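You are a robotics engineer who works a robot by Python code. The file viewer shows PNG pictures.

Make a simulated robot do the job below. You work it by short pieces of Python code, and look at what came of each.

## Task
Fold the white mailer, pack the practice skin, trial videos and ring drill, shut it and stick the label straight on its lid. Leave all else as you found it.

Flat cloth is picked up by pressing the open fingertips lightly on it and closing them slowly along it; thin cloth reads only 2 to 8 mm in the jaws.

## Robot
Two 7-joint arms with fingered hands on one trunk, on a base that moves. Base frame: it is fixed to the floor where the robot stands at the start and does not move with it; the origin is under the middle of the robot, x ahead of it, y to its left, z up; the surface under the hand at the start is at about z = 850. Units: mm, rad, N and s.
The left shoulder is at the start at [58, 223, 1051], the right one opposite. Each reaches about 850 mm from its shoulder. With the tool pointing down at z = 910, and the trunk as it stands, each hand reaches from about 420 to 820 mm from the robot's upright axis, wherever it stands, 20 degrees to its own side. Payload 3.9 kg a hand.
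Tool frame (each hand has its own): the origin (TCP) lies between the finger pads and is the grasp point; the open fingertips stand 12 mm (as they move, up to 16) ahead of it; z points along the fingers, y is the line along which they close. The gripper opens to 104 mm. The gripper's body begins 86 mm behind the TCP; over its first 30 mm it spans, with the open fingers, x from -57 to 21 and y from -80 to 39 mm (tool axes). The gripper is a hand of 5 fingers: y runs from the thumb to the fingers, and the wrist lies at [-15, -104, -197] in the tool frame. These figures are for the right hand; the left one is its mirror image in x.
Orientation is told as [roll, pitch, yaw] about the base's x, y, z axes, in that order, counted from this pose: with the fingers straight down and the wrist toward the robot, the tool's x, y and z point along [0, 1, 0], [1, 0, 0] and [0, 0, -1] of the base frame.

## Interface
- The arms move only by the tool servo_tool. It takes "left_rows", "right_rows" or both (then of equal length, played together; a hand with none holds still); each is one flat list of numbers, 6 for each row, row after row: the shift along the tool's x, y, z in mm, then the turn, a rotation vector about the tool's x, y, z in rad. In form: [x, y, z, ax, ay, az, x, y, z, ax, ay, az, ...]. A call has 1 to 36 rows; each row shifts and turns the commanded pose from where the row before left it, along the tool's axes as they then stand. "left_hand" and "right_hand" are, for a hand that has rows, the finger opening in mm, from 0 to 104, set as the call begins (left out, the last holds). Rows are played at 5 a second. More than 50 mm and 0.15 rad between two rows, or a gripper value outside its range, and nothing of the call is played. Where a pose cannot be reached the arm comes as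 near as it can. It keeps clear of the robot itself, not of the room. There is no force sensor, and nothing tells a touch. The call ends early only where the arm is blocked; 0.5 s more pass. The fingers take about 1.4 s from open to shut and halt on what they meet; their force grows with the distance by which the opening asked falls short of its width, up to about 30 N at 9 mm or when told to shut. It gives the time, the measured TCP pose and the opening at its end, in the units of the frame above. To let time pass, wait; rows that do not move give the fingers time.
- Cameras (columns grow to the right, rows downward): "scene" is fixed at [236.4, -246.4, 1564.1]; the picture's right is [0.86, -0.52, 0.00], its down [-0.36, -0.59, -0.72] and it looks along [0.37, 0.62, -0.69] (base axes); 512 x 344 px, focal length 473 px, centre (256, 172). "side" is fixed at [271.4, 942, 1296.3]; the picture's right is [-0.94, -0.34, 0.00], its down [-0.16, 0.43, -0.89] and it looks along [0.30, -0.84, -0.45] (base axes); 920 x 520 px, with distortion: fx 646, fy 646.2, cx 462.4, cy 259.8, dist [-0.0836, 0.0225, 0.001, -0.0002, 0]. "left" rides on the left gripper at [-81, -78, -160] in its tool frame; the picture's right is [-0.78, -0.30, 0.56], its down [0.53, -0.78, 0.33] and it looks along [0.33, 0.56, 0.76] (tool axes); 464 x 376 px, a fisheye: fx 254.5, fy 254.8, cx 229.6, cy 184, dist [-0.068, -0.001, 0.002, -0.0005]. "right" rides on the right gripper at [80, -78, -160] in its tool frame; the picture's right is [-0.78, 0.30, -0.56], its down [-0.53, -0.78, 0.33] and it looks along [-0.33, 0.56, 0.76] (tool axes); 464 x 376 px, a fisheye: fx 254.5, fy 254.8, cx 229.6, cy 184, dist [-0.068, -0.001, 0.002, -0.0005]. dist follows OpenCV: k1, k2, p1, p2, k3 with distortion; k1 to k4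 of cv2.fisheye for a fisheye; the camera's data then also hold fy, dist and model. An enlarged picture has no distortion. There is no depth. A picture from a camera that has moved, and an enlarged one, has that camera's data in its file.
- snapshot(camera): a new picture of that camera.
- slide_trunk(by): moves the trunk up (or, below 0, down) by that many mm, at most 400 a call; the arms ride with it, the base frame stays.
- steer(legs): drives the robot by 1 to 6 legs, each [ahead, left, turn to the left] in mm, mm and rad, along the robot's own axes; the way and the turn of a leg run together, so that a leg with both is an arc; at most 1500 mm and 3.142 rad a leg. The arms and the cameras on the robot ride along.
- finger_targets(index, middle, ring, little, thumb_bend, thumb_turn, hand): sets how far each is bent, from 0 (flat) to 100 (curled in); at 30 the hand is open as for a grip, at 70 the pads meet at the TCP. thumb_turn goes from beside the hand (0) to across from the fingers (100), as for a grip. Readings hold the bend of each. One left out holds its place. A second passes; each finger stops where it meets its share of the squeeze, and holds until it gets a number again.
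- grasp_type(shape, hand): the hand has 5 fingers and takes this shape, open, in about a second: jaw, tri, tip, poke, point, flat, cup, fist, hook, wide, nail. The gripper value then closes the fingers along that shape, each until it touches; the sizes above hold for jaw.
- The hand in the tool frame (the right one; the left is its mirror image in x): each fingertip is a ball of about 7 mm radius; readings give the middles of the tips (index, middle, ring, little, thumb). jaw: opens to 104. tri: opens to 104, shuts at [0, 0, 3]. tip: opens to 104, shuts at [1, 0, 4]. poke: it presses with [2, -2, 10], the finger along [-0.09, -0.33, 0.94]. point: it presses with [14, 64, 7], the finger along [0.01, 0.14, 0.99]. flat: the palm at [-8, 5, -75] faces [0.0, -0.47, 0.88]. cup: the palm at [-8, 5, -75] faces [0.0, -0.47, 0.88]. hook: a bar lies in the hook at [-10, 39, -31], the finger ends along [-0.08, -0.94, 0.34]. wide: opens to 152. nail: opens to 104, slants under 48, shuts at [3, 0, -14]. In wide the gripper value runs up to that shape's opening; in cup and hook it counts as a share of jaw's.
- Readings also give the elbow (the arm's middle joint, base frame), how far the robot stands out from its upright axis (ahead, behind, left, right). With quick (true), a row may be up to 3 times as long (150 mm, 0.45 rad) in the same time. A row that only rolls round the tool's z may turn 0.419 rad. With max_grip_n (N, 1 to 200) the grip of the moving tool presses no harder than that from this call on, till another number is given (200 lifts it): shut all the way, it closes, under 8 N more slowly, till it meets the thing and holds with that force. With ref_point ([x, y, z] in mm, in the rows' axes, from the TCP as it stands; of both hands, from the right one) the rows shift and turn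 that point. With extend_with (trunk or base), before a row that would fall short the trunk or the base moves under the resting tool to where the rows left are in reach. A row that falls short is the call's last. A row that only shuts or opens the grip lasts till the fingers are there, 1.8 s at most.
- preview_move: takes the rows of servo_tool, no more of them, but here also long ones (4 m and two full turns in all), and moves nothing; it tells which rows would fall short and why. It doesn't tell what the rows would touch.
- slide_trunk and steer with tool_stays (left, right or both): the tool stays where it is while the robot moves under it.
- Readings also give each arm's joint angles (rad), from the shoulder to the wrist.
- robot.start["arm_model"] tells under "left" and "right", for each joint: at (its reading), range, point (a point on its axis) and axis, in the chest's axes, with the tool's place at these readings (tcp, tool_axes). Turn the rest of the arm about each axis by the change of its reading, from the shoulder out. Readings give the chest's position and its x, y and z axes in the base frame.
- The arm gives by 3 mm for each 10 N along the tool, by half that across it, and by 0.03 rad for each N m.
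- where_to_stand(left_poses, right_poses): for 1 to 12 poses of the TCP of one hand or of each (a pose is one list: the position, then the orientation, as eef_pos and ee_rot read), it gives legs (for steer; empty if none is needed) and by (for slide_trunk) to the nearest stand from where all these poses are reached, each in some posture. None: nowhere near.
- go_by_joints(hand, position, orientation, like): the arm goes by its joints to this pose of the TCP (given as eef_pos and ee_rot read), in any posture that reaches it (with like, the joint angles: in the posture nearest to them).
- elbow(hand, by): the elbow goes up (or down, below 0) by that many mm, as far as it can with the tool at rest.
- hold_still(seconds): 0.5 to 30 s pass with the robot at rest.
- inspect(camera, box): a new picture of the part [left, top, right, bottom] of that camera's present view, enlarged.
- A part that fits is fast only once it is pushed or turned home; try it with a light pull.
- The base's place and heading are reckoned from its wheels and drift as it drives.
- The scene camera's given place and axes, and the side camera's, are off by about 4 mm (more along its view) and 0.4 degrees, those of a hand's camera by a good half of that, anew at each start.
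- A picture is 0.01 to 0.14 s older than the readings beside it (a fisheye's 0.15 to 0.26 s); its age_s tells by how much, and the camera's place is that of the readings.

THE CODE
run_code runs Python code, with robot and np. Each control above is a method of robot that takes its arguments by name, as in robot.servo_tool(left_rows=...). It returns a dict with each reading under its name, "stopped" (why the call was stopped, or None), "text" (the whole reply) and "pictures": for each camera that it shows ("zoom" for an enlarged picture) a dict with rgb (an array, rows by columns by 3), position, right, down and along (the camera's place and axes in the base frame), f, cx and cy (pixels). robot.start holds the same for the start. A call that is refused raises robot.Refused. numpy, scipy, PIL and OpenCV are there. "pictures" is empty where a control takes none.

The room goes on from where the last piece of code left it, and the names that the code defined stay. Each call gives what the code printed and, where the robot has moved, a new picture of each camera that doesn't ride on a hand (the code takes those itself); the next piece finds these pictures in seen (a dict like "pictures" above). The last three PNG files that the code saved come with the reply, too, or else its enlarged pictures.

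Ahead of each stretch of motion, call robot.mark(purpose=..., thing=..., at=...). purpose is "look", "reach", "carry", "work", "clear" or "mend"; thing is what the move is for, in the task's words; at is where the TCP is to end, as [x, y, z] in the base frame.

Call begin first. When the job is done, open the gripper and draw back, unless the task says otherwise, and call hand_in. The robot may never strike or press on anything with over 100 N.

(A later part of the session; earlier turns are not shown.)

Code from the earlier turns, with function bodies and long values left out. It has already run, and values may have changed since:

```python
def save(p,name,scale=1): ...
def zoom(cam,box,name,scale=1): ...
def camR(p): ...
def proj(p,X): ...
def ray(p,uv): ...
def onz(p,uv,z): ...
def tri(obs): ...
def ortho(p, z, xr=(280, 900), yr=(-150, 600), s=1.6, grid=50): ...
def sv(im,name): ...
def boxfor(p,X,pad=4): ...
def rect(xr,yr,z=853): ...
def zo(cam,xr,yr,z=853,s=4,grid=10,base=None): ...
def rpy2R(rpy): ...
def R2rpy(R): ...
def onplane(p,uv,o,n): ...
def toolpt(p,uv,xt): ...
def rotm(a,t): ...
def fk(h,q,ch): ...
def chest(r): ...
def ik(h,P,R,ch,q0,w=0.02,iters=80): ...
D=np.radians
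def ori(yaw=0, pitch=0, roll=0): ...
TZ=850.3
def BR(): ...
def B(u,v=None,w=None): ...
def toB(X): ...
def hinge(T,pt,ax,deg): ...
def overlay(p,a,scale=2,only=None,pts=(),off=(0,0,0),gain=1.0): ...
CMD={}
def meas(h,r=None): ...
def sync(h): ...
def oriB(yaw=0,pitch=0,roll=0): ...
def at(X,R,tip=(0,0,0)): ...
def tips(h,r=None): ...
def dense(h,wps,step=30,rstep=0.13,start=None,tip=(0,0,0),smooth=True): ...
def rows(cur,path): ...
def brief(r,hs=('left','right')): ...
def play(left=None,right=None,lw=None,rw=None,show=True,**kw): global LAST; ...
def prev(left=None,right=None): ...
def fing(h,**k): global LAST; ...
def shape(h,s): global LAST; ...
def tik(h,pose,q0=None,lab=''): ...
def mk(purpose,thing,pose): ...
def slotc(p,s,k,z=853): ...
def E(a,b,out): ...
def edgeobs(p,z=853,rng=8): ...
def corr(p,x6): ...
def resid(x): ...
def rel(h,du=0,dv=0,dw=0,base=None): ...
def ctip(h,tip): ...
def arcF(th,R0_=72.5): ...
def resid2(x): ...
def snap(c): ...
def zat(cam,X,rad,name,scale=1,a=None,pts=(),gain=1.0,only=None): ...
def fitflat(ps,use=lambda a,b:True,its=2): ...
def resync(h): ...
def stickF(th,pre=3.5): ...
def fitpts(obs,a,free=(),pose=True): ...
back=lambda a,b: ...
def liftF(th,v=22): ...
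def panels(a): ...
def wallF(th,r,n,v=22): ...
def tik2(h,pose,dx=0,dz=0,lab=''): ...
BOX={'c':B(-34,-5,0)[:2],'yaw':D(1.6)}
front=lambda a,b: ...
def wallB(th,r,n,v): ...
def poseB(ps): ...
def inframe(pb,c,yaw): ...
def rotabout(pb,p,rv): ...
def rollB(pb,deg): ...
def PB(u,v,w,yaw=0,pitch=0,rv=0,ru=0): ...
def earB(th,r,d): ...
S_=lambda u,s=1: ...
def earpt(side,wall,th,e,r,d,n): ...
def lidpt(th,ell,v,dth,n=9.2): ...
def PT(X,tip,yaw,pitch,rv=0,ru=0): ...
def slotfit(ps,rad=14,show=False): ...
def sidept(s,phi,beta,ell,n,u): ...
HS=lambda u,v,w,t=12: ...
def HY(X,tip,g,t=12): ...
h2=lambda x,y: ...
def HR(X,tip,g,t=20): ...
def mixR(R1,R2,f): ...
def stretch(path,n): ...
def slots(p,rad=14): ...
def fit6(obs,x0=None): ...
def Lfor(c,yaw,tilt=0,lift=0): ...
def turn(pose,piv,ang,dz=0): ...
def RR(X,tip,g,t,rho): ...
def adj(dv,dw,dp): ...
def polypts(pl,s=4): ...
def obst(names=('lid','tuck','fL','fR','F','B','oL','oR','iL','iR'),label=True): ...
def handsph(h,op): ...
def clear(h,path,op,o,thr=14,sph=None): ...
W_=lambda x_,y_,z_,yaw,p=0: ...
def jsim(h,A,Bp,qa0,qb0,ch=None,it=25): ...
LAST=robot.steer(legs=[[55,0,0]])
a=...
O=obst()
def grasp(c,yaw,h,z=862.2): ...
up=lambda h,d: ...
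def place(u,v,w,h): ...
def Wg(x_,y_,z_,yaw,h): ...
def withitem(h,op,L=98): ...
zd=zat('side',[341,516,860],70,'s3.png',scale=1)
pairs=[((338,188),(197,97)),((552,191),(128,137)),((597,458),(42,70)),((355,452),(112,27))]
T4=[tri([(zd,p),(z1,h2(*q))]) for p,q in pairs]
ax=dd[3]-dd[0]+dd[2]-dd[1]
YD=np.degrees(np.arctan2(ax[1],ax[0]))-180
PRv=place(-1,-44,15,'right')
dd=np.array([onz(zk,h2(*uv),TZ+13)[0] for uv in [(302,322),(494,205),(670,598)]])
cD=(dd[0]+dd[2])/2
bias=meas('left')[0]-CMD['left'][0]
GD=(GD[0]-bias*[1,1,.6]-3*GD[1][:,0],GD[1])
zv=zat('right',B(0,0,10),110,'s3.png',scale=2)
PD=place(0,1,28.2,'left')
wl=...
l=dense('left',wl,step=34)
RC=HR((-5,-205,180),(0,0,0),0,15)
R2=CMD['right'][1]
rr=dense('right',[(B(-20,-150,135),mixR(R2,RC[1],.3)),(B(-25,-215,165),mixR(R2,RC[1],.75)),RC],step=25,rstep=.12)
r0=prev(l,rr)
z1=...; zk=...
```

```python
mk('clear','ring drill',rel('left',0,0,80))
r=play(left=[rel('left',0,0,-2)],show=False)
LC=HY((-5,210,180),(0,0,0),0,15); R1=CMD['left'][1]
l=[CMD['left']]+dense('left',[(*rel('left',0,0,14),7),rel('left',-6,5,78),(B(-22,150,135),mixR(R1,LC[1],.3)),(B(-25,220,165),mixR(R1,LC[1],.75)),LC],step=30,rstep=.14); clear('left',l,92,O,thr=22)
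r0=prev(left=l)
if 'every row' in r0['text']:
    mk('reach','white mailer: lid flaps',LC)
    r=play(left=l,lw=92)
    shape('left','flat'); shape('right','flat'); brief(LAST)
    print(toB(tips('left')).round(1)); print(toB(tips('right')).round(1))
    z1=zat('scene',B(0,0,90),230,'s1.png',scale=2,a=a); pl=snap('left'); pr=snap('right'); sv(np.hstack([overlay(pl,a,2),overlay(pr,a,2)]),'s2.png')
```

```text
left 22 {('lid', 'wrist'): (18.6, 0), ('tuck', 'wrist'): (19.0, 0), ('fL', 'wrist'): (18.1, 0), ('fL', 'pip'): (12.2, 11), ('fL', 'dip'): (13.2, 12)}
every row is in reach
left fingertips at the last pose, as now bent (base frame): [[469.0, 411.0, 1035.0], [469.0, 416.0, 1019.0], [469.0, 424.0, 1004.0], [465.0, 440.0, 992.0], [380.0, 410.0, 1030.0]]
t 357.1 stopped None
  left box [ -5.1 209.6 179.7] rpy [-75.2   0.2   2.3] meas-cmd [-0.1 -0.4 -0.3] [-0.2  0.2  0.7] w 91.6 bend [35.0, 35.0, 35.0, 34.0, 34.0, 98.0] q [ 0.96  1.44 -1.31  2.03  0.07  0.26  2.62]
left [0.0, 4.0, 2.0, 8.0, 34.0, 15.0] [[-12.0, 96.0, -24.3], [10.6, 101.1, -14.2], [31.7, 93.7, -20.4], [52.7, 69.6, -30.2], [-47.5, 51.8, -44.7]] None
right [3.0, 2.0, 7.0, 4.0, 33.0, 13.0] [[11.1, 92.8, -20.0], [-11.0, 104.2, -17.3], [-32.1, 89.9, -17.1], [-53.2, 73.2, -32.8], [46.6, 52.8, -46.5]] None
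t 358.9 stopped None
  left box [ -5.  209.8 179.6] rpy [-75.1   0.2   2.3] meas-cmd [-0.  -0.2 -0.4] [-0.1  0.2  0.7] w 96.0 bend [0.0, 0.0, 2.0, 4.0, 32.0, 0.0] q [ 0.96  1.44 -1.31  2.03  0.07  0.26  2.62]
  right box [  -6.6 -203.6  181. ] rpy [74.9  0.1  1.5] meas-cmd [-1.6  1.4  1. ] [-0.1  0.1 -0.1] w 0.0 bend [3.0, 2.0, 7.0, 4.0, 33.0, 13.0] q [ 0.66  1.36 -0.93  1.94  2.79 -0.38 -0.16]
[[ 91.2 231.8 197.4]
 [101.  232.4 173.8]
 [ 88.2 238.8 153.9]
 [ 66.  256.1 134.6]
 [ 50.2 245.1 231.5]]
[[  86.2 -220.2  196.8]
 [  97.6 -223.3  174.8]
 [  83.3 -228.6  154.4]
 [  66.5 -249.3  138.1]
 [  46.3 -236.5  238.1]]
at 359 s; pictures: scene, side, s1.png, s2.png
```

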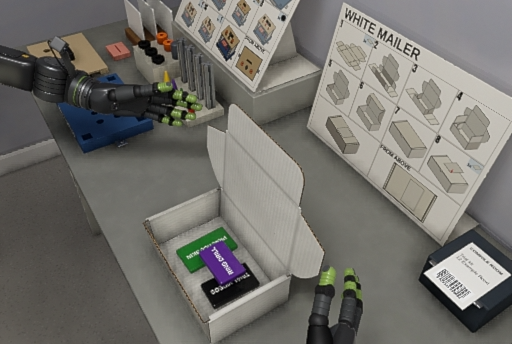

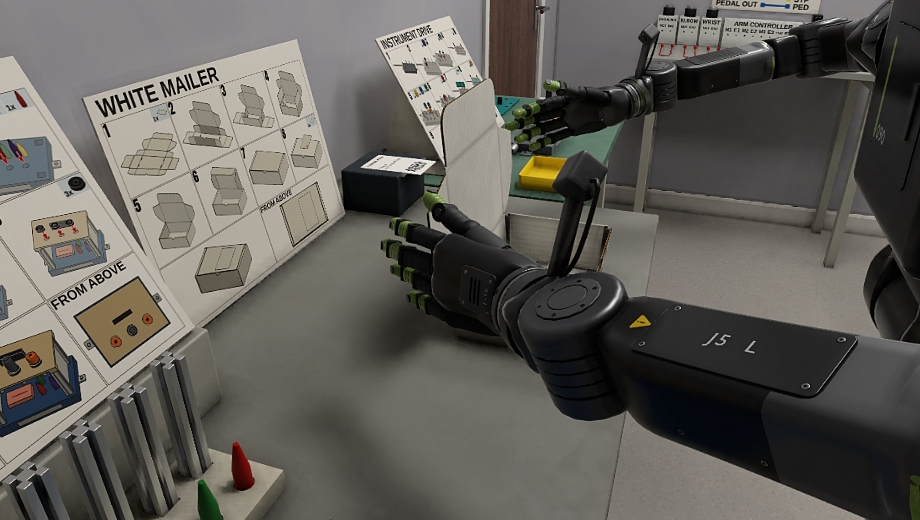

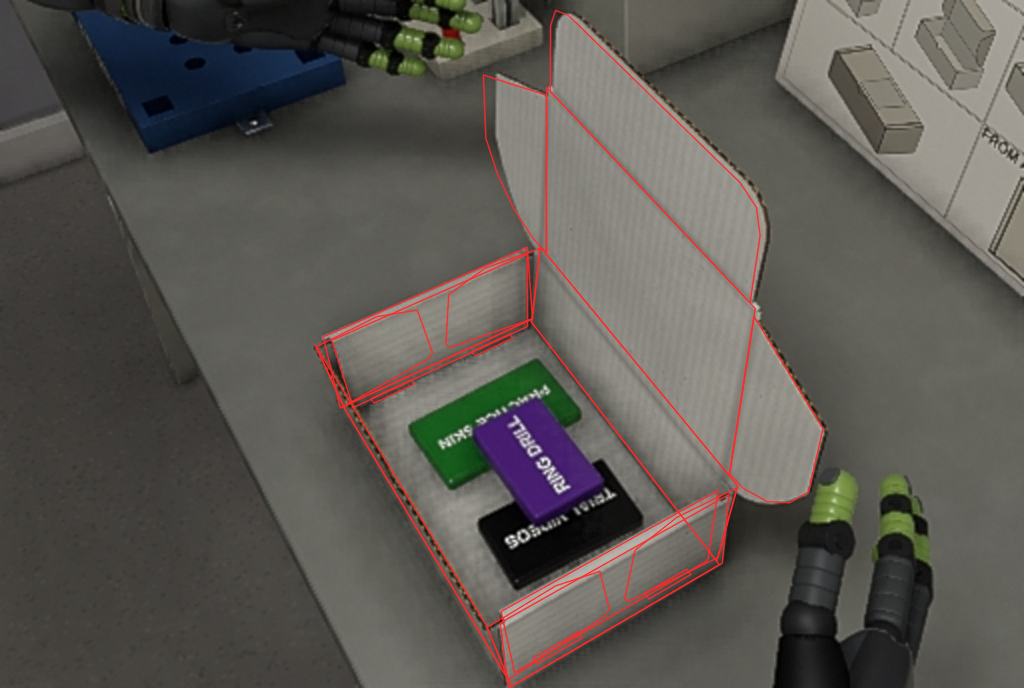

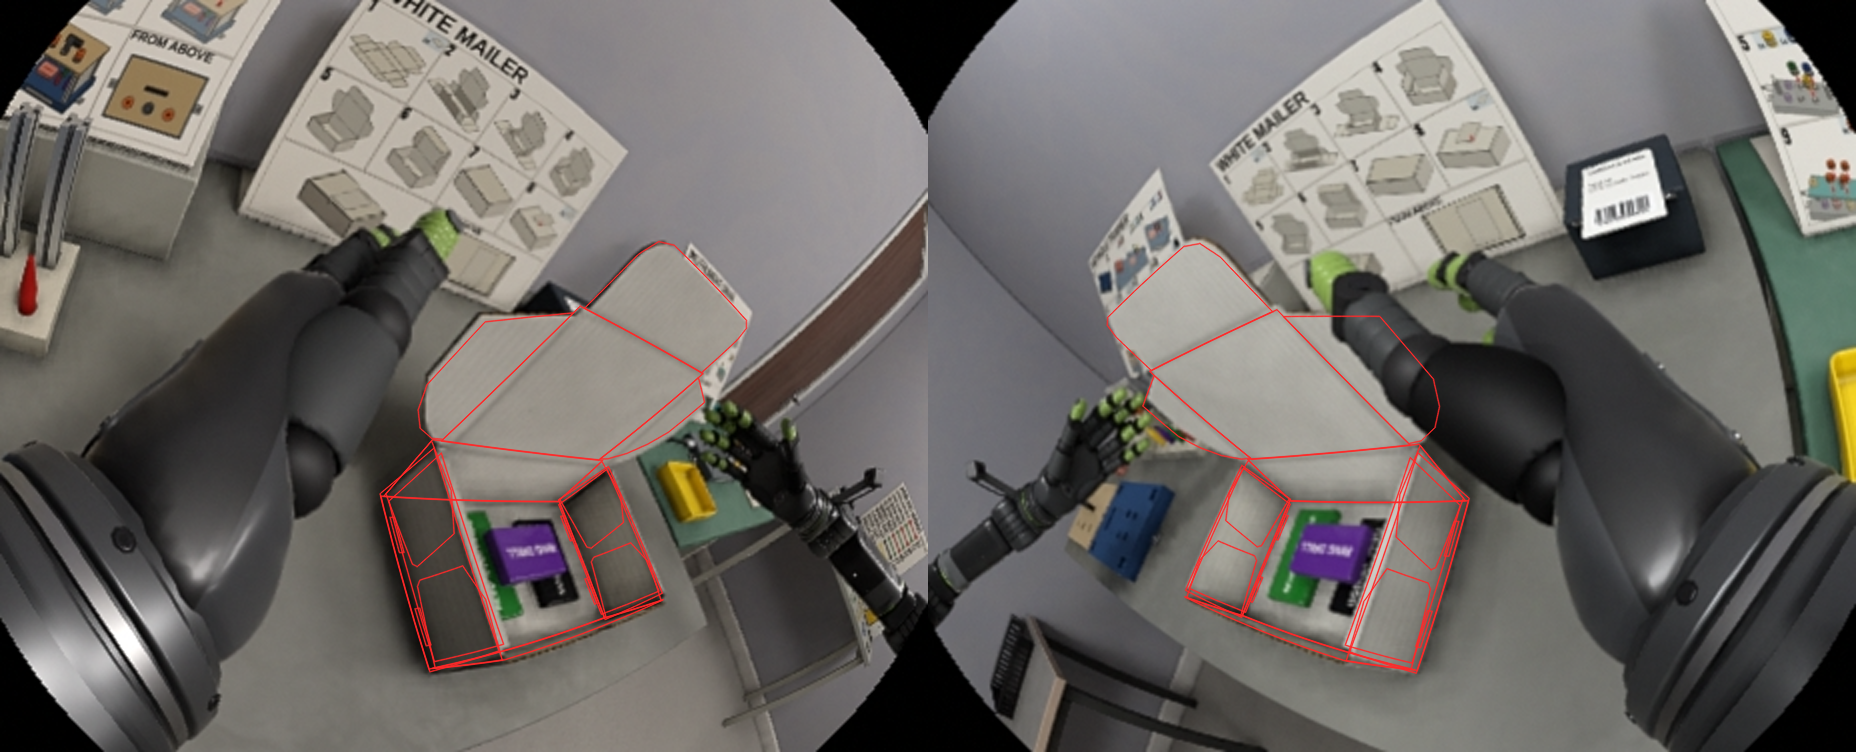

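```python
a.update(fL=2)
HU,HW=80.,73.7
MT={'left':np.array([11,105.5,-18.5]),'right':np.array([-11,105.5,-18.5])}
print(LAST['left_fingertips'])
def lidP(gam,s,d,v):
    g=D(gam); return np.array([HU-s*np.cos(g)-d*np.sin(g),v,HW+s*np.sin(g)-d*np.cos(g)])
def clap(h,gam,th,s=98,sq=5,dd=34,t=4,out=0):
    sg=1 if h=='left' else -1; T_=D(th)
    if th<64:
        lat=62*np.cos(T_)+2.5*np.sin(T_)-4.7; fw=62*np.sin(T_)-2.5*np.cos(T_)-27
    else:
        lat=dd*np.cos(T_)+9.5*np.sin(T_); fw=dd*np.sin(T_)-9.5*np.cos(T_)
    X=lidP(gam,s,fw+sq*.5,sg*(104+lat-sq*.87+out))
    return HY(X,MT[h],0,t) if h=='left' else HR(X,MT[h],0,t)
seq=[(92.5,0,0,22),(92,0,3,0),(87,15,5,0),(85,32,5,0),(84,48,5.5,0),(84,63,6,0),(84,80,6.5,0),(84,96,7,0)]
P={h:[clap(h,g,th,sq=sq,out=o) for g,th,sq,o in seq] for h in MT}
for e in P['left']: print(toB(e[0]+e[1]@MT['left']).round(0))
pa={h:dense(h,[(*P[h][0],30)]+[(*e,12) for e in P[h][1:]],tip=MT[h]) for h in MT}; print(len(pa['left']),len(pa['right']))
low={h:dense(h,[clap(h,g,96,sq=7) for g in (72,60,48,36)],start=pa[h][-1],step=15,tip=MT[h]) for h in MT}
r0=prev(pa['left']+low['left'],pa['right']+low['right'])
```

```text
[[-12.2, 96.4, -24.9], [10.7, 106.3, -19.3], [31.7, 93.7, -20.4], [54.9, 71.7, -32.4], [-41.4, 55.4, -46.9]]
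[114. 183. 170.]
[111. 159. 171.]
[ 86. 155. 172.]
[ 65. 149. 171.]
[ 50. 138. 169.]
[ 40. 124. 168.]
[ 35. 114. 167.]
[ 32. 104. 167.]
16 16
every row is in reach
left fingertips at the last pose, as now bent (base frame): [[400.0, 312.0, 975.0], [410.0, 308.0, 952.0], [398.0, 310.0, 931.0], [375.0, 323.0, 910.0], [359.0, 331.0, 1006.0]]
right fingertips at the last pose, as now bent (base frame): [[401.0, 102.0, 971.0], [412.0, 104.0, 949.0], [399.0, 102.0, 928.0], [382.0, 84.0, 908.0], [362.0, 78.0, 1009.0]]
at 359 s; pictures: scene, side
```

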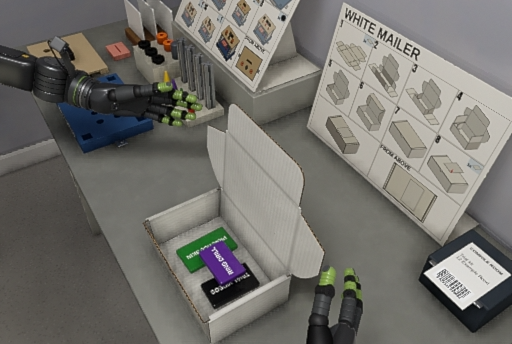

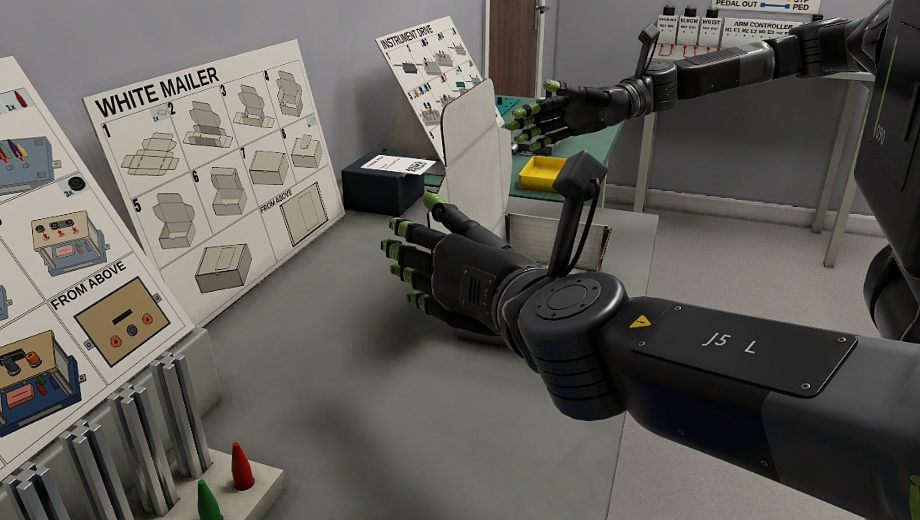

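```python
mk('work','white mailer: fold lid flaps',pa['left'][-1])
r=play(left=pa['left'],right=pa['right'])
print(toB(tips('left')).round(1)); print(toB(tips('right')).round(1))
a.update(fL=95,fR=95,B=83,lid=13)
z1=zat('scene',B(20,0,130),190,'s1.png',scale=2); pl=snap('left'); pr=snap('right'); sv(np.hstack([overlay(pl,None,2),overlay(pr,None,2)]),'s2.png')
```

```text
t 363.5 stopped None
  left box [-73.1  81.7 178.3] rpy [-86.4   0.1   2.1] meas-cmd [ 0.7 -2.8  1.5] [-0.4  0.1  0.4] w 0.0 bend [0.0, 0.0, 0.0, 0.0, 32.0, 0.0] q [ 0.18  1.07 -0.63  2.31  0.42 -0.09  2.02]
  right box [-72.8 -84.6 175.3] rpy [85.9 -0.2  1.8] meas-cmd [ 1.  -0.1 -1.5] [-0.1 -0.2  0.2] w 0.0 bend [0.0, 0.0, 0.0, 0.0, 70.0, 0.0] q [ 0.27  1.13 -0.71  2.25  2.38 -0.06  0.12]
[[ 23.4 105.4 191.2]
 [ 32.6 100.9 169.3]
 [ 24.5 108.7 146.7]
 [  2.8 122.1 125.9]
 [-16.4 126.5 221.3]]
[[  24.6 -108.9  189.7]
 [  33.2 -103.4  167.2]
 [  24.9 -110.4  144.2]
 [   2.1 -122.9  123.1]
 [ -15.7 -128.5  218.6]]
at 363 s; pictures: scene, side, s1.png, s2.png
```

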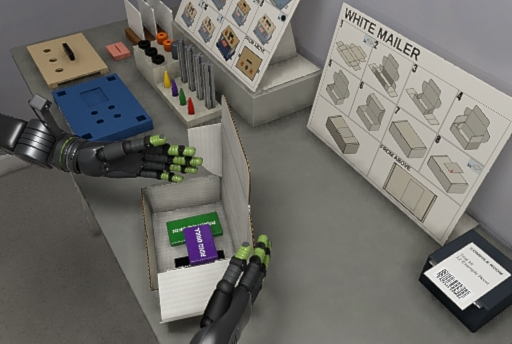

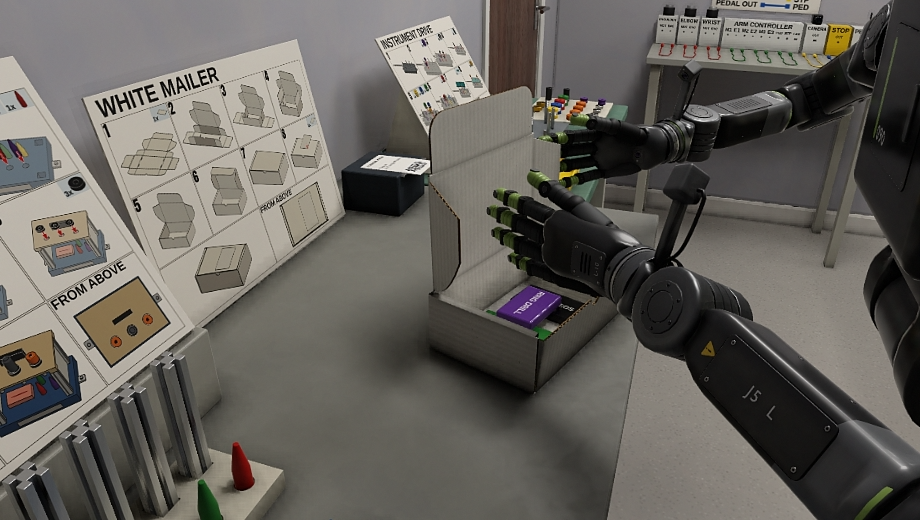

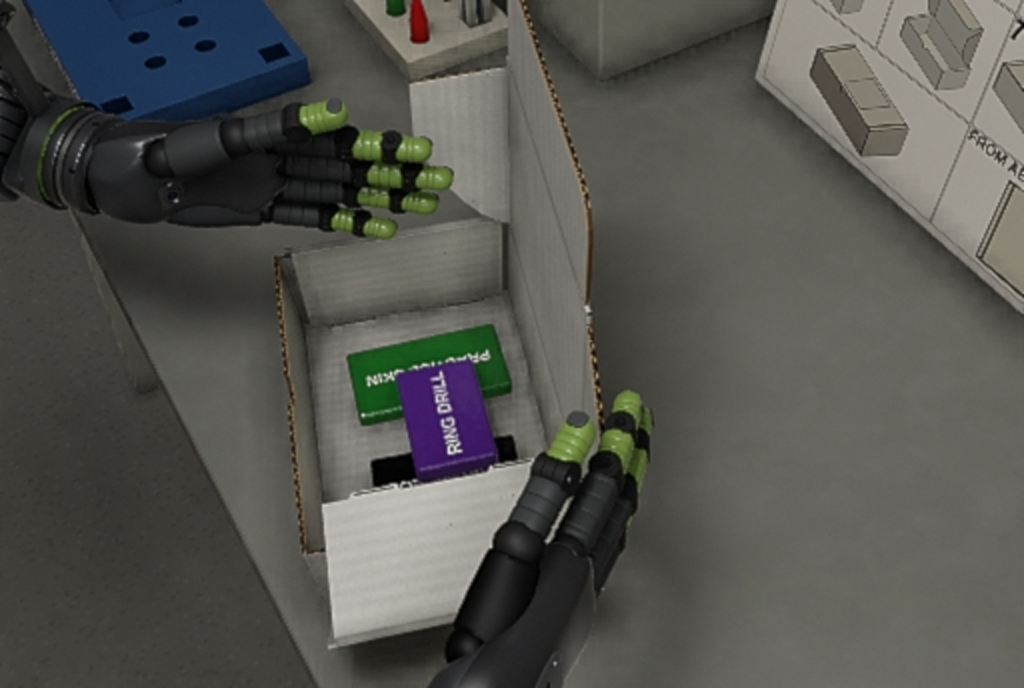

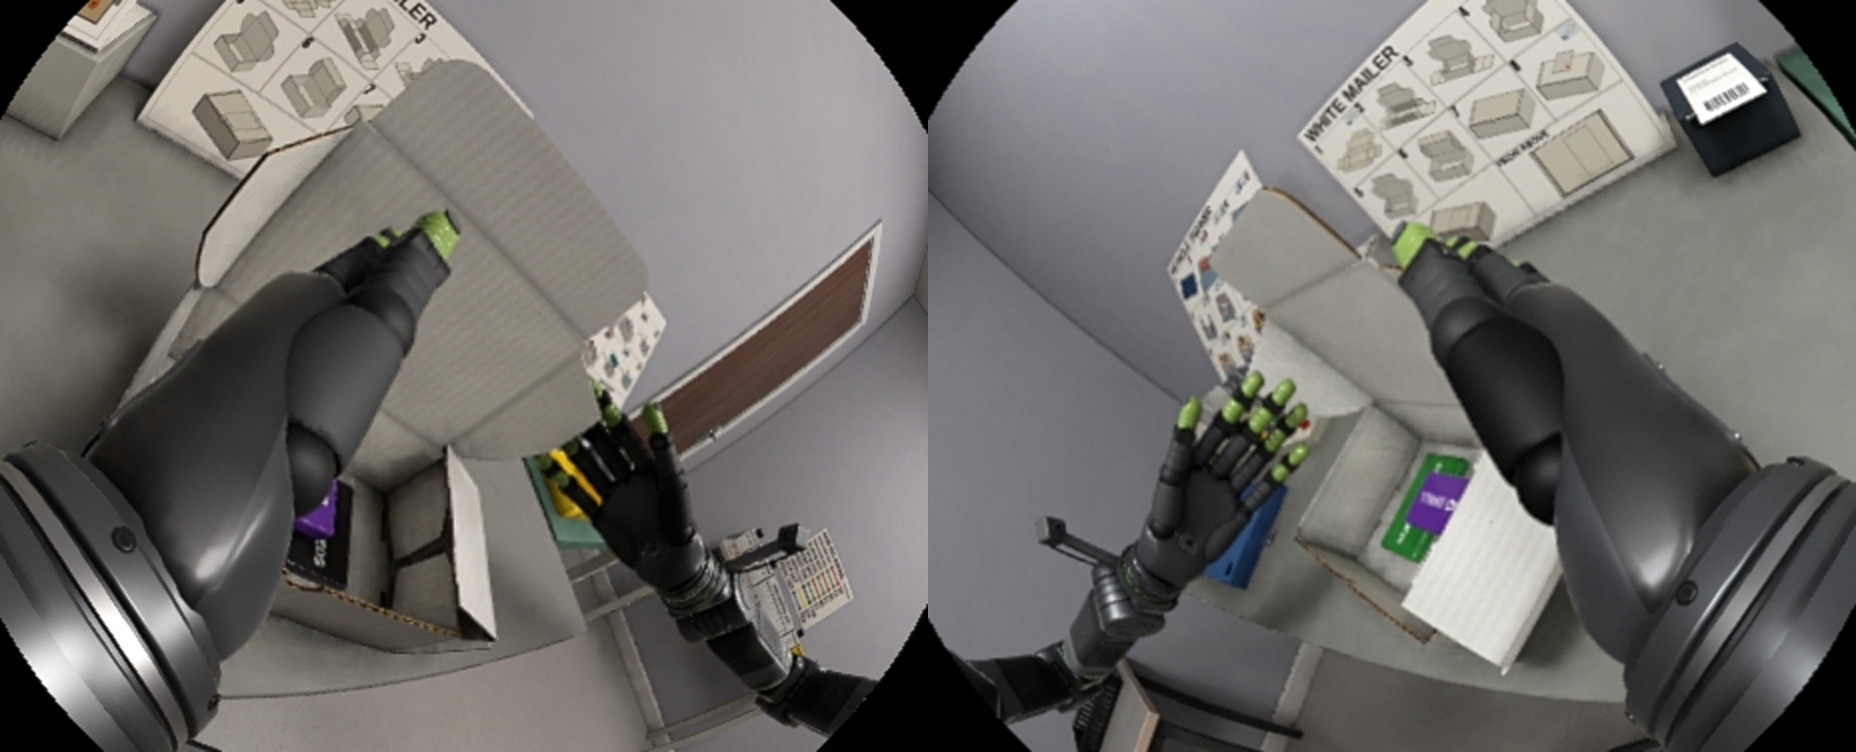

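```python
z1=zat('scene',B(10,10,80),190,'s1.png',scale=2); z2=zat('side',B(10,10,90),190,'s2.png',scale=1); z8=zat('left',B(-30,-70,50),120,'s3.png',scale=2,gain=1.3)
```

```text
at 363 s; pictures: s1.png, s2.png, s3.png
```

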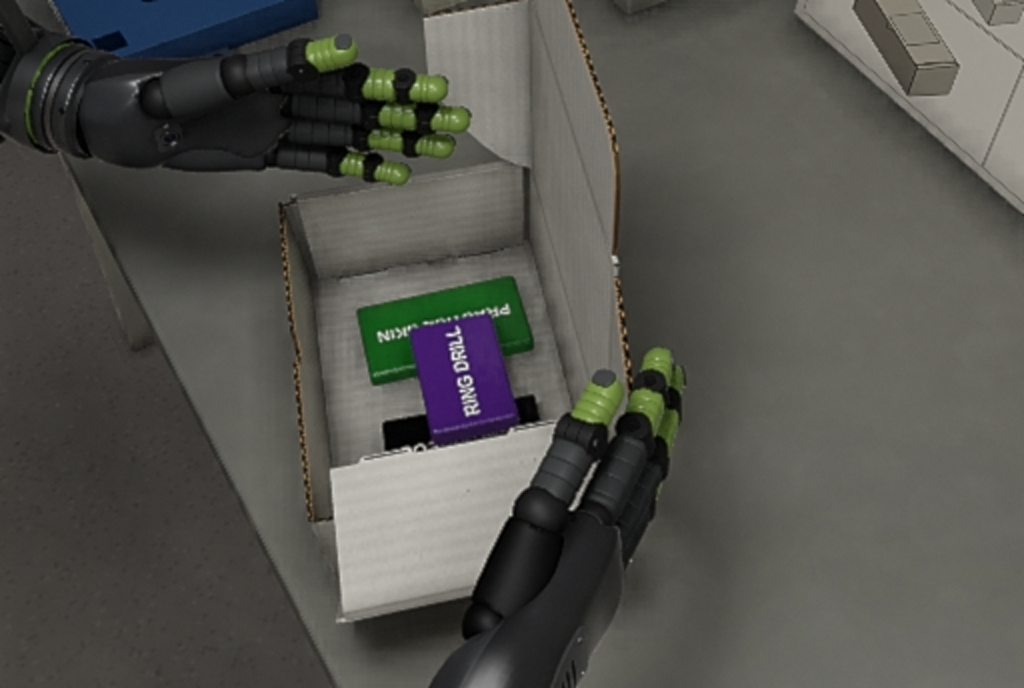

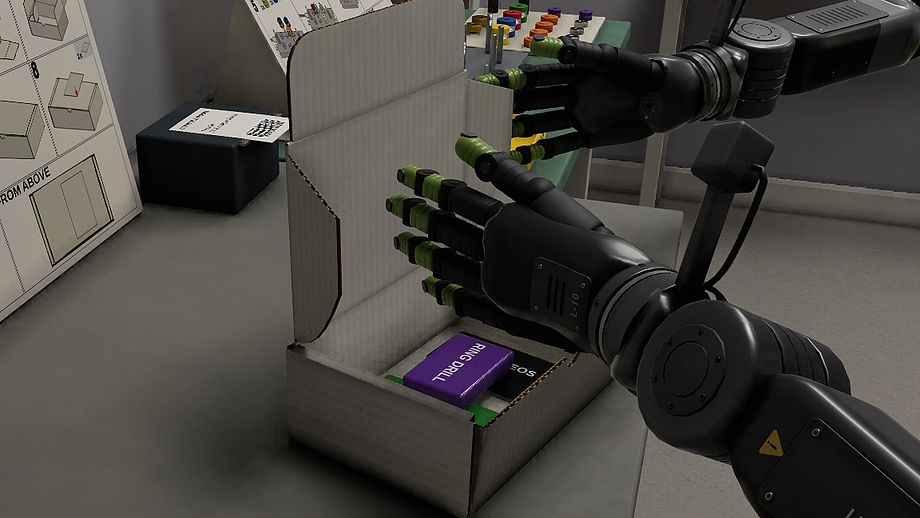

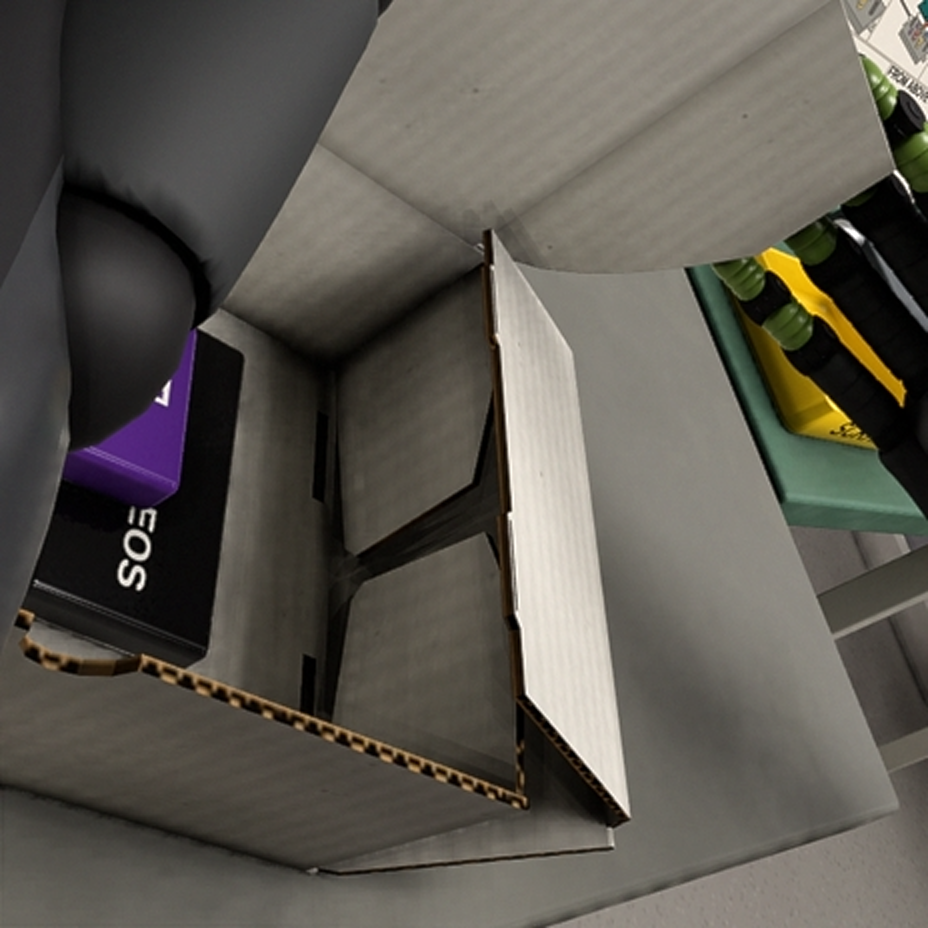

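```python
BOX['c']=np.array([425.,235.]); BOX['yaw']=D(-21); a.update(fL=55,fR=20,B=85,lid=5,oR=60,iR=105,F=84,eFR=90,eBR=90)
a=fitpts([(z1,h2(291,199),None,(-73,117.5,74.5)),(z1,h2(283,206),'F',2),(z1,h2(311,519),'F',1),(z1,h2(336,620),'oR',1),(z1,h2(330,468),'iR',1),(z1,h2(614,262),'lid',1),(z1,h2(529,243),None,(70.7,108,2.5)),(z1,h2(424,17),'fL',5),
 (z2,(287,348),None,(73,117.5,74.5)),(z2,(290,440),None,(73,116,.5)),(z2,(473,424),None,(-73,117.5,74.5)),(z2,(469,516),None,(-73,116,.5)),(z2,(340,218),'fL',5),(z2,(341,296),'fL',4),(z2,(289,143),'lid',2),(z2,(466,70),'lid',1),(z2,(513,92),'fR',5),
 (z8,h2(612,846),'oR',1),(z8,h2(524,695),'iR',1),(z8,h2(488,231),'iR',2),(z8,h2(312,871),None,(-73,-114,1)),(z8,h2(524,803),'F',1),(z8,h2(893,170),'fR',4)],a,['F','B','lid','fR','fL','oR','iR'],True)
sv(overlay(z1,a,2),'s1.png'); sv(overlay(z2,a,1),'s2.png')
print(toB(tips('left')).round(0)); print(toB(tips('right')).round(0)); print(B(panels(a)['base']).round(0))
print('vid',[toB(onz(z8,h2(*uv),TZ+13.5)[0]).round(0) for uv in [(243,355),(208,648)]],'drill',[toB(onz(z1,h2(*uv),TZ+27.5)[0]).round(0) for uv in [(411,327),(492,314),(518,418),(433,434)]])
```

```text
box [418.4 263.4] -17.64 {'F': np.float64(83.9), 'B': np.float64(86.5), 'lid': np.float64(2.4), 'fR': np.float64(1.0), 'fL': np.float64(66.6), 'oR': np.float64(50.5), 'iR': np.float64(108.6)} [ 2.   1.5  1.7  2.4  1.1  3.   4.2  0.5  1.6  2.3  2.2  1.8  1.7  1.4  1.3  2.5  6.1  0.5  1.6  3.   1.5  1.9 46.8]
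[[ 18.  58. 191.]
 [ 28.  56. 169.]
 [ 17.  61. 147.]
 [ -7.  67. 126.]
 [-27.  64. 221.]]
[[  89. -144.  190.]
 [  96. -136.  167.]
 [  90. -146.  144.]
 [  73. -165.  123.]
 [  58. -176.  219.]]
[[316. 175. 853.]
 [386. 394. 853.]
 [521. 352. 853.]
 [451. 132. 853.]]
vid [array([ 47., -69.,  14.]), array([-38., -69.,  14.])] drill [array([-15.,  39.,  28.]), array([34., 38., 28.]), array([ 36., -40.,  28.]), array([-12., -40.,  28.])]
at 363 s; pictures: s1.png, s2.png
```

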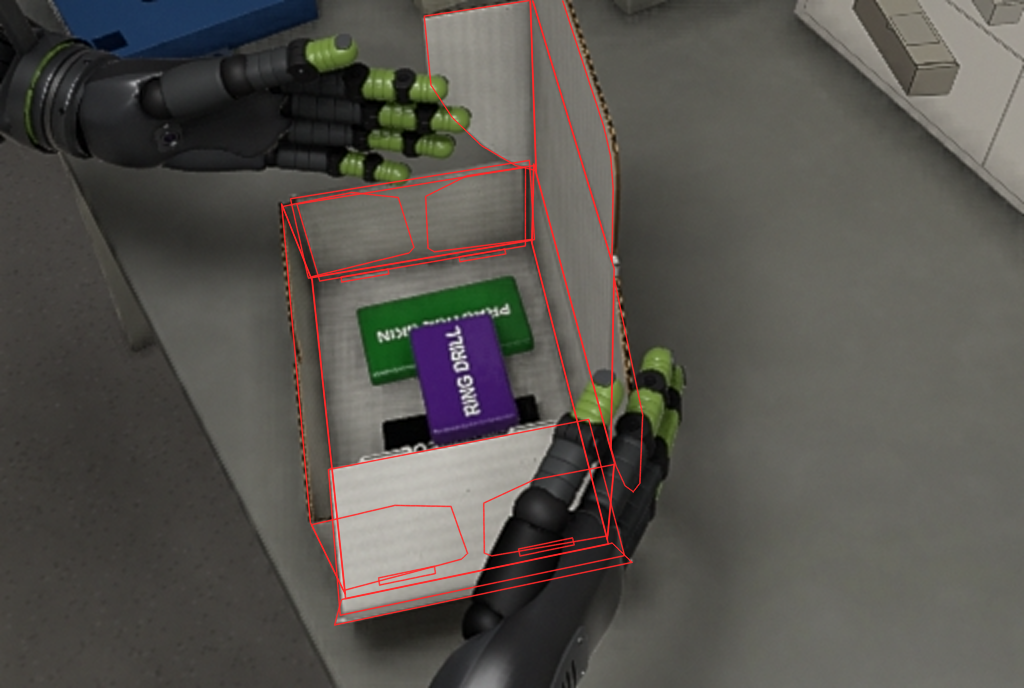

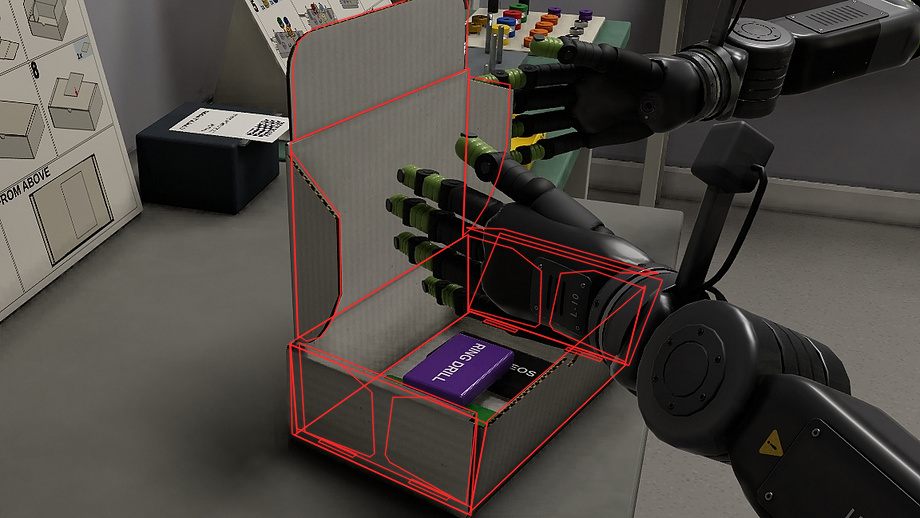

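```python
O=obst()
Rw=rel('right',-25,-60,-10)
mk('mend','white mailer: right wall',Rw)
r=play(right=dense('right',[rel('right',4,-25,0),Rw],step=22),show=False)
shape('left','jaw'); shape('right','jaw'); fing('right',index=45,middle=45,ring=45,little=45,thumb_bend=68)
FT=np.array([1,-11,2.5]); FM=np.array([-10.5,40.2,4.])
def wallR(ph,r_,n,u=-15): f=D(ph); return np.array([u,-(115+r_*np.cos(f)+n*np.sin(f)),2.5+r_*np.sin(f)-n*np.cos(f)])
S0=PT(wallR(50,62,24),FT,90,48); R2=CMD['right'][1]
rr=dense('right',[(B(-25,-225,130),mixR(R2,S0[1],.6)),(B(-18,-200,75),mixR(R2,S0[1],.95)),S0],step=25,rstep=.13)
LS=lambda w,u=-32:PB(u,112.3,w,-90,0,-10,0)
print(LS(100)[1].round(2)); R1=CMD['left'][1]
l=dense('left',[(B(-65,95,165),mixR(R1,LS(0)[1],.6)),(B(-40,110,135),mixR(R1,LS(0)[1],.97)),LS(106)],step=25,rstep=.13)
clear('left',l[3:],20,O,thr=20); clear('right',rr,55,O,thr=20)
r0=prev(l,rr)
```

```text
left [29.0, 28.0, 27.0, 26.0, 32.0, 91.0] [[-5.5, 59.7, 1.7], [11.5, 62.7, 4.1], [28.3, 65.4, -1.6], [44.0, 58.8, -20.3], [-8.3, -51.5, 3.9]] None
right [31.0, 28.0, 26.0, 25.0, 32.0, 87.0] [[5.7, 56.7, 3.4], [-10.9, 62.2, 3.5], [-28.6, 66.4, -1.4], [-45.0, 61.2, -22.7], [9.0, -53.3, 2.8]] None
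right [32.0, 45.0, 44.0, 44.0, 69.0, 96.0] [[6.0, 56.2, 4.9], [-11.1, 40.2, 3.4], [-27.1, 42.0, 0.9], [-42.5, 41.7, -11.9], [9.0, -11.7, 3.9]] None
[[ 0.94 -0.3  -0.17]
 [-0.3  -0.95  0.05]
 [-0.17 -0.   -0.98]]
left 17 {('fL', 'pip'): (12.0, 6), ('fL', 'mcp'): (7.6, 9), ('fL', 'palm'): (-15.2, 16)}
right 15 {('oR', 'tip'): (12.3, 14), ('iR', 'tip'): (-6.5, 14)}
every row is in reach
left fingertips at the last pose, as now bent (base frame): [[400.0, 325.0, 955.0], [415.0, 319.0, 951.0], [432.0, 313.0, 952.0], [450.0, 310.0, 968.0], [440.0, 435.0, 956.0]]
right fingertips at the last pose, as now bent (base frame): [[361.0, 148.0, 932.0], [374.0, 133.0, 920.0], [389.0, 127.0, 924.0], [401.0, 113.0, 933.0], [344.0, 106.0, 882.0]]
at 368 s; pictures: scene, side
```

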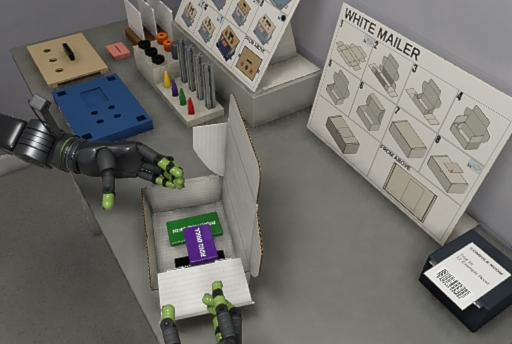

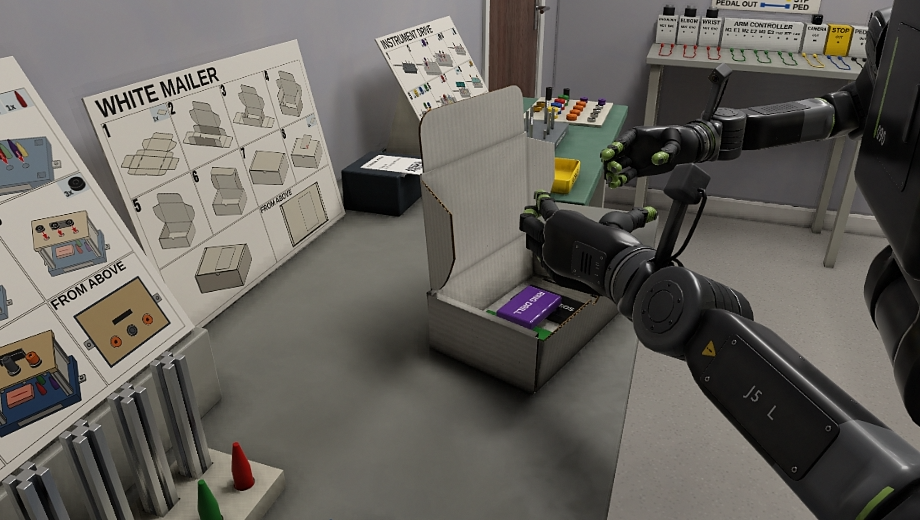

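```python
LS=lambda w,u=-32,v=112.3:PB(u,v,w,-90,0,12,0)
l=dense('left',[(B(-70,95,165),mixR(R1,LS(0)[1],.6)),(B(-42,110,135),mixR(R1,LS(0)[1],.97)),LS(104)],step=25,rstep=.13)
S0=PT(wallR(50,66,22)+[0,-3,3],FT,90,52)
rr=dense('right',[(B(-25,-225,130),mixR(R2,S0[1],.6)),(B(-18,-200,78),mixR(R2,S0[1],.95)),S0],step=25,rstep=.13)
clear('left',l[3:]+[LS(88)],8,O,thr=20); clear('right',rr,55,O,thr=20)
r0=prev(l,rr)
if 'every row' in r0['text']:
    mk('mend','white mailer: right wall',S0)
    r=play(left=l,right=rr,lw=0,max_grip_n=200)
    print(toB(tips('left')).round(1)); print(toB(tips('right')).round(1))
    z8=zat('left',B(-35,112,77),55,'s1.png',scale=2,a=a,only=['oL','iL','F']); pr=snap('right'); sv(overlay(pr,a,2,only=['oR','iR','F','base']),'s2.png')
```

```text
left 18 {('oL', 'thumb'): (5.6, 17), ('iL', 'tip'): (3.9, 17), ('fL', 'palm'): (18.1, 17)}
right 15 {('iR', 'tip'): (0.7, 14), ('oR', 'tip'): (14.8, 14)}
every row is in reach
left fingertips at the last pose, as now bent (base frame): [[401.0, 324.0, 951.0], [417.0, 318.0, 954.0], [432.0, 313.0, 961.0], [443.0, 313.0, 983.0], [441.0, 434.0, 954.0]]
right fingertips at the last pose, as now bent (base frame): [[359.0, 141.0, 943.0], [372.0, 126.0, 930.0], [387.0, 120.0, 934.0], [399.0, 106.0, 942.0], [343.0, 102.0, 889.0]]
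t 373.3 stopped None
  left box [-29.2 111.4 103.7] rpy [  11.7   -0.2 -107. ] meas-cmd [ 2.8 -0.9 -0.3] [-0.1  0.3  0.6] w 1.4 bend [70.0, 71.0, 71.0, 71.0, 64.0, 100.0] q [ 1.48  0.98 -1.53  1.8  -1.13  1.07  1.88]
  right box [ -13.5 -173.    50.9] rpy [  0.1 -51.9  72.1] meas-cmd [ 0.5 -0.6 -1.2] [-0.1  0.1 -0.2] w 50.5 bend [33.0, 45.0, 45.0, 44.0, 68.0, 96.0] q [-0.05  0.57 -0.13  1.92  2.   -0.98 -1.37]
[[-34.1 107.8  98.8]
 [-17.8 108.2 102.2]
 [ -2.9 107.6 108.7]
 [ 10.5 105.7 124.5]
 [-28.4 129.4  99.7]]
[[ -19.  -136.7   91.7]
 [  -2.3 -145.6   80.4]
 [  14.  -148.5   82.1]
 [  29.1 -156.8   91. ]
 [ -23.1 -177.7   40.7]]
at 373 s; pictures: scene, side, s1.png, s2.png
```

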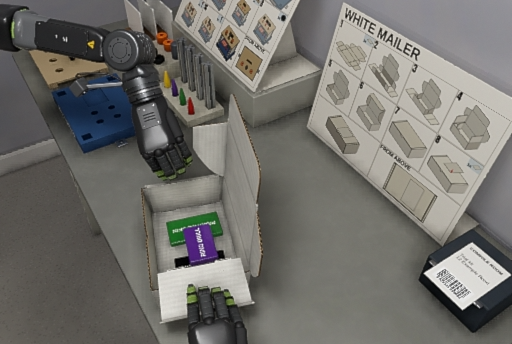

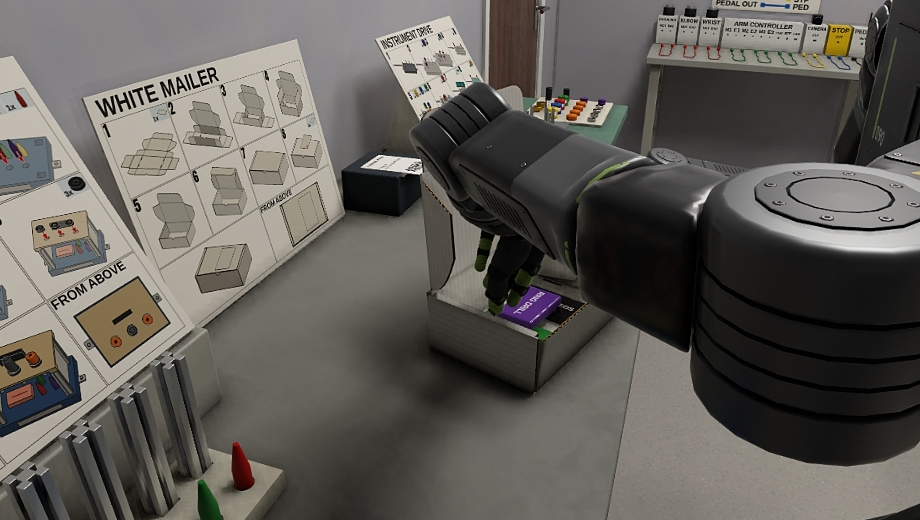

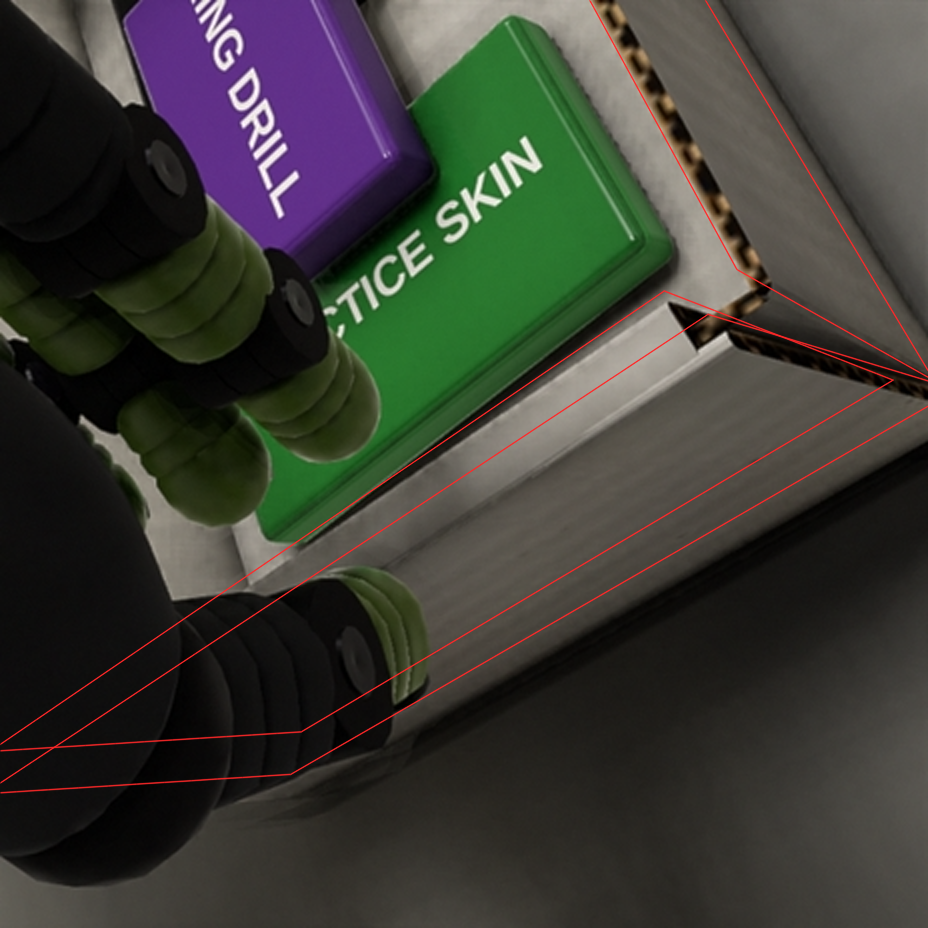

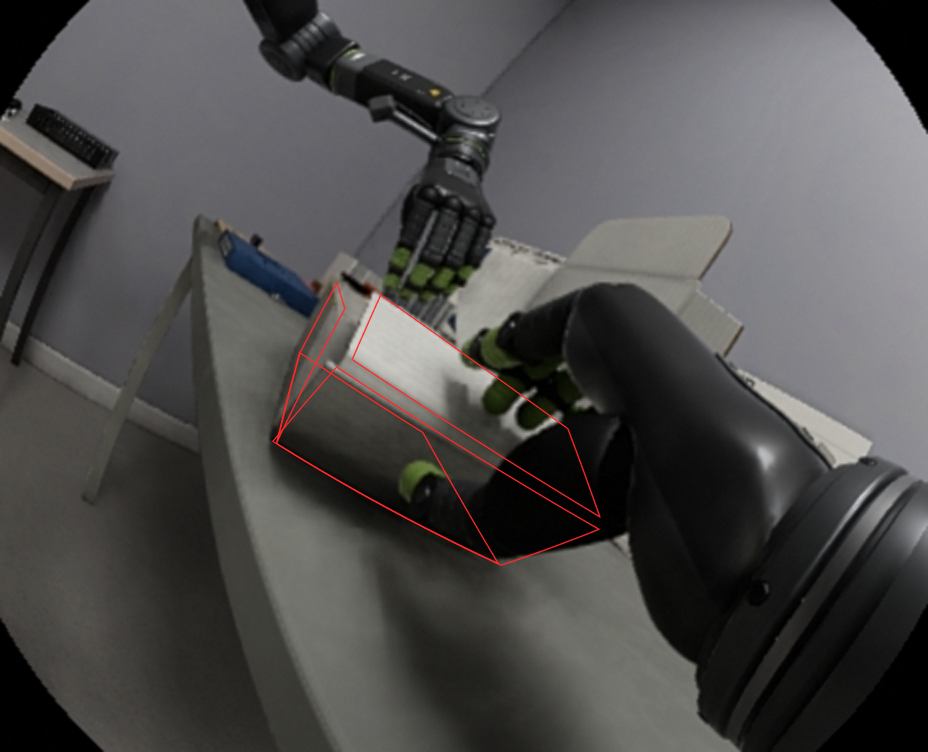

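```python
e1=toB(onz(z8,h2(668,303),TZ+77)[0]); e2=toB(onz(z8,h2(728,335),TZ+75.5)[0]); e3=toB(onz(z8,h2(330,530),TZ+77)[0]); print(e1.round(1),e2.round(1),e3.round(1))
vs=(e1[1]+e2[1])/2-1.2; T_=toB(tips('left')); dv=vs-T_[:2,1].mean(); dw=84-T_[0,2]; print(dv,dw)
La_=rel('left',0,dv,dw+2); Lb_=rel('left',0,dv,dw-10)
l=dense('left',[(*La_,5),(*Lb_,3)])
FT=np.array([5,-11.5,3.5])
wr=[PT(wallR(ph,r_,n_),FT,90,p) for ph,r_,n_,p in [(52,62,9.5,50),(70,62,9.5,40),(90,62,9,25)]]
rr=[CMD['right']]*5+dense('right',wr,step=8,rstep=.08,tip=FT)
mk('mend','white mailer: right wall',rr[-1])
r=play(left=l,right=rr)
print(toB(tips('left')).round(1)); print(toB(tips('right')).round(1))
a.update(oR=90,iR=108)
z8=zat('left',B(-35,112,77),55,'s1.png',scale=1); pr=snap('right'); sv(overlay(pr,a,2,only=['oR','iR','F','base']),'s2.png'); z9=zat('left',B(0,-100,50),100,'s3.png',scale=2,gain=1.5)
```

```text
[-70.3 112.3  77. ] [-74.3 118.9  75.5] [-12.6 112.1  77. ]
6.360932436275434 -14.78904414627209
t 377.0 stopped None
  left box [-29.8 115.8  83.4] rpy [  11.9   -0.3 -107. ] meas-cmd [ 2.2 -2.8  4.2] [-0.2  0.2  0.7] w 0.1 bend [72.0, 71.0, 71.0, 71.0, 73.0, 100.0] q [ 1.43  0.98 -1.54  1.78 -1.13  1.04  1.83]
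  right box [  -9.3 -116.8   70.3] rpy [  0.  -25.2  72.5] meas-cmd [ 0.7 -1.7 -2.2] [ 0.2 -0.1  0.1] w 47.8 bend [32.0, 45.0, 45.0, 44.0, 69.0, 100.0] q [ 0.4   0.66 -0.53  2.09  1.34 -1.   -0.53]
[[-35.1 117.8  79.9]
 [-14.3 111.3  82.6]
 [ -3.5 112.1  88.4]
 [  9.1 111.7 102.7]
 [-26.7 112.5  84.5]]
[[ -14.9  -65.6   90.5]
 [   1.7  -79.    84.3]
 [  18.   -80.7   87.2]
 [  33.2  -84.    98.8]
 [ -10.4 -122.7   65.3]]
at 379 s; pictures: scene, side, s1.png, s2.png, s3.png
```

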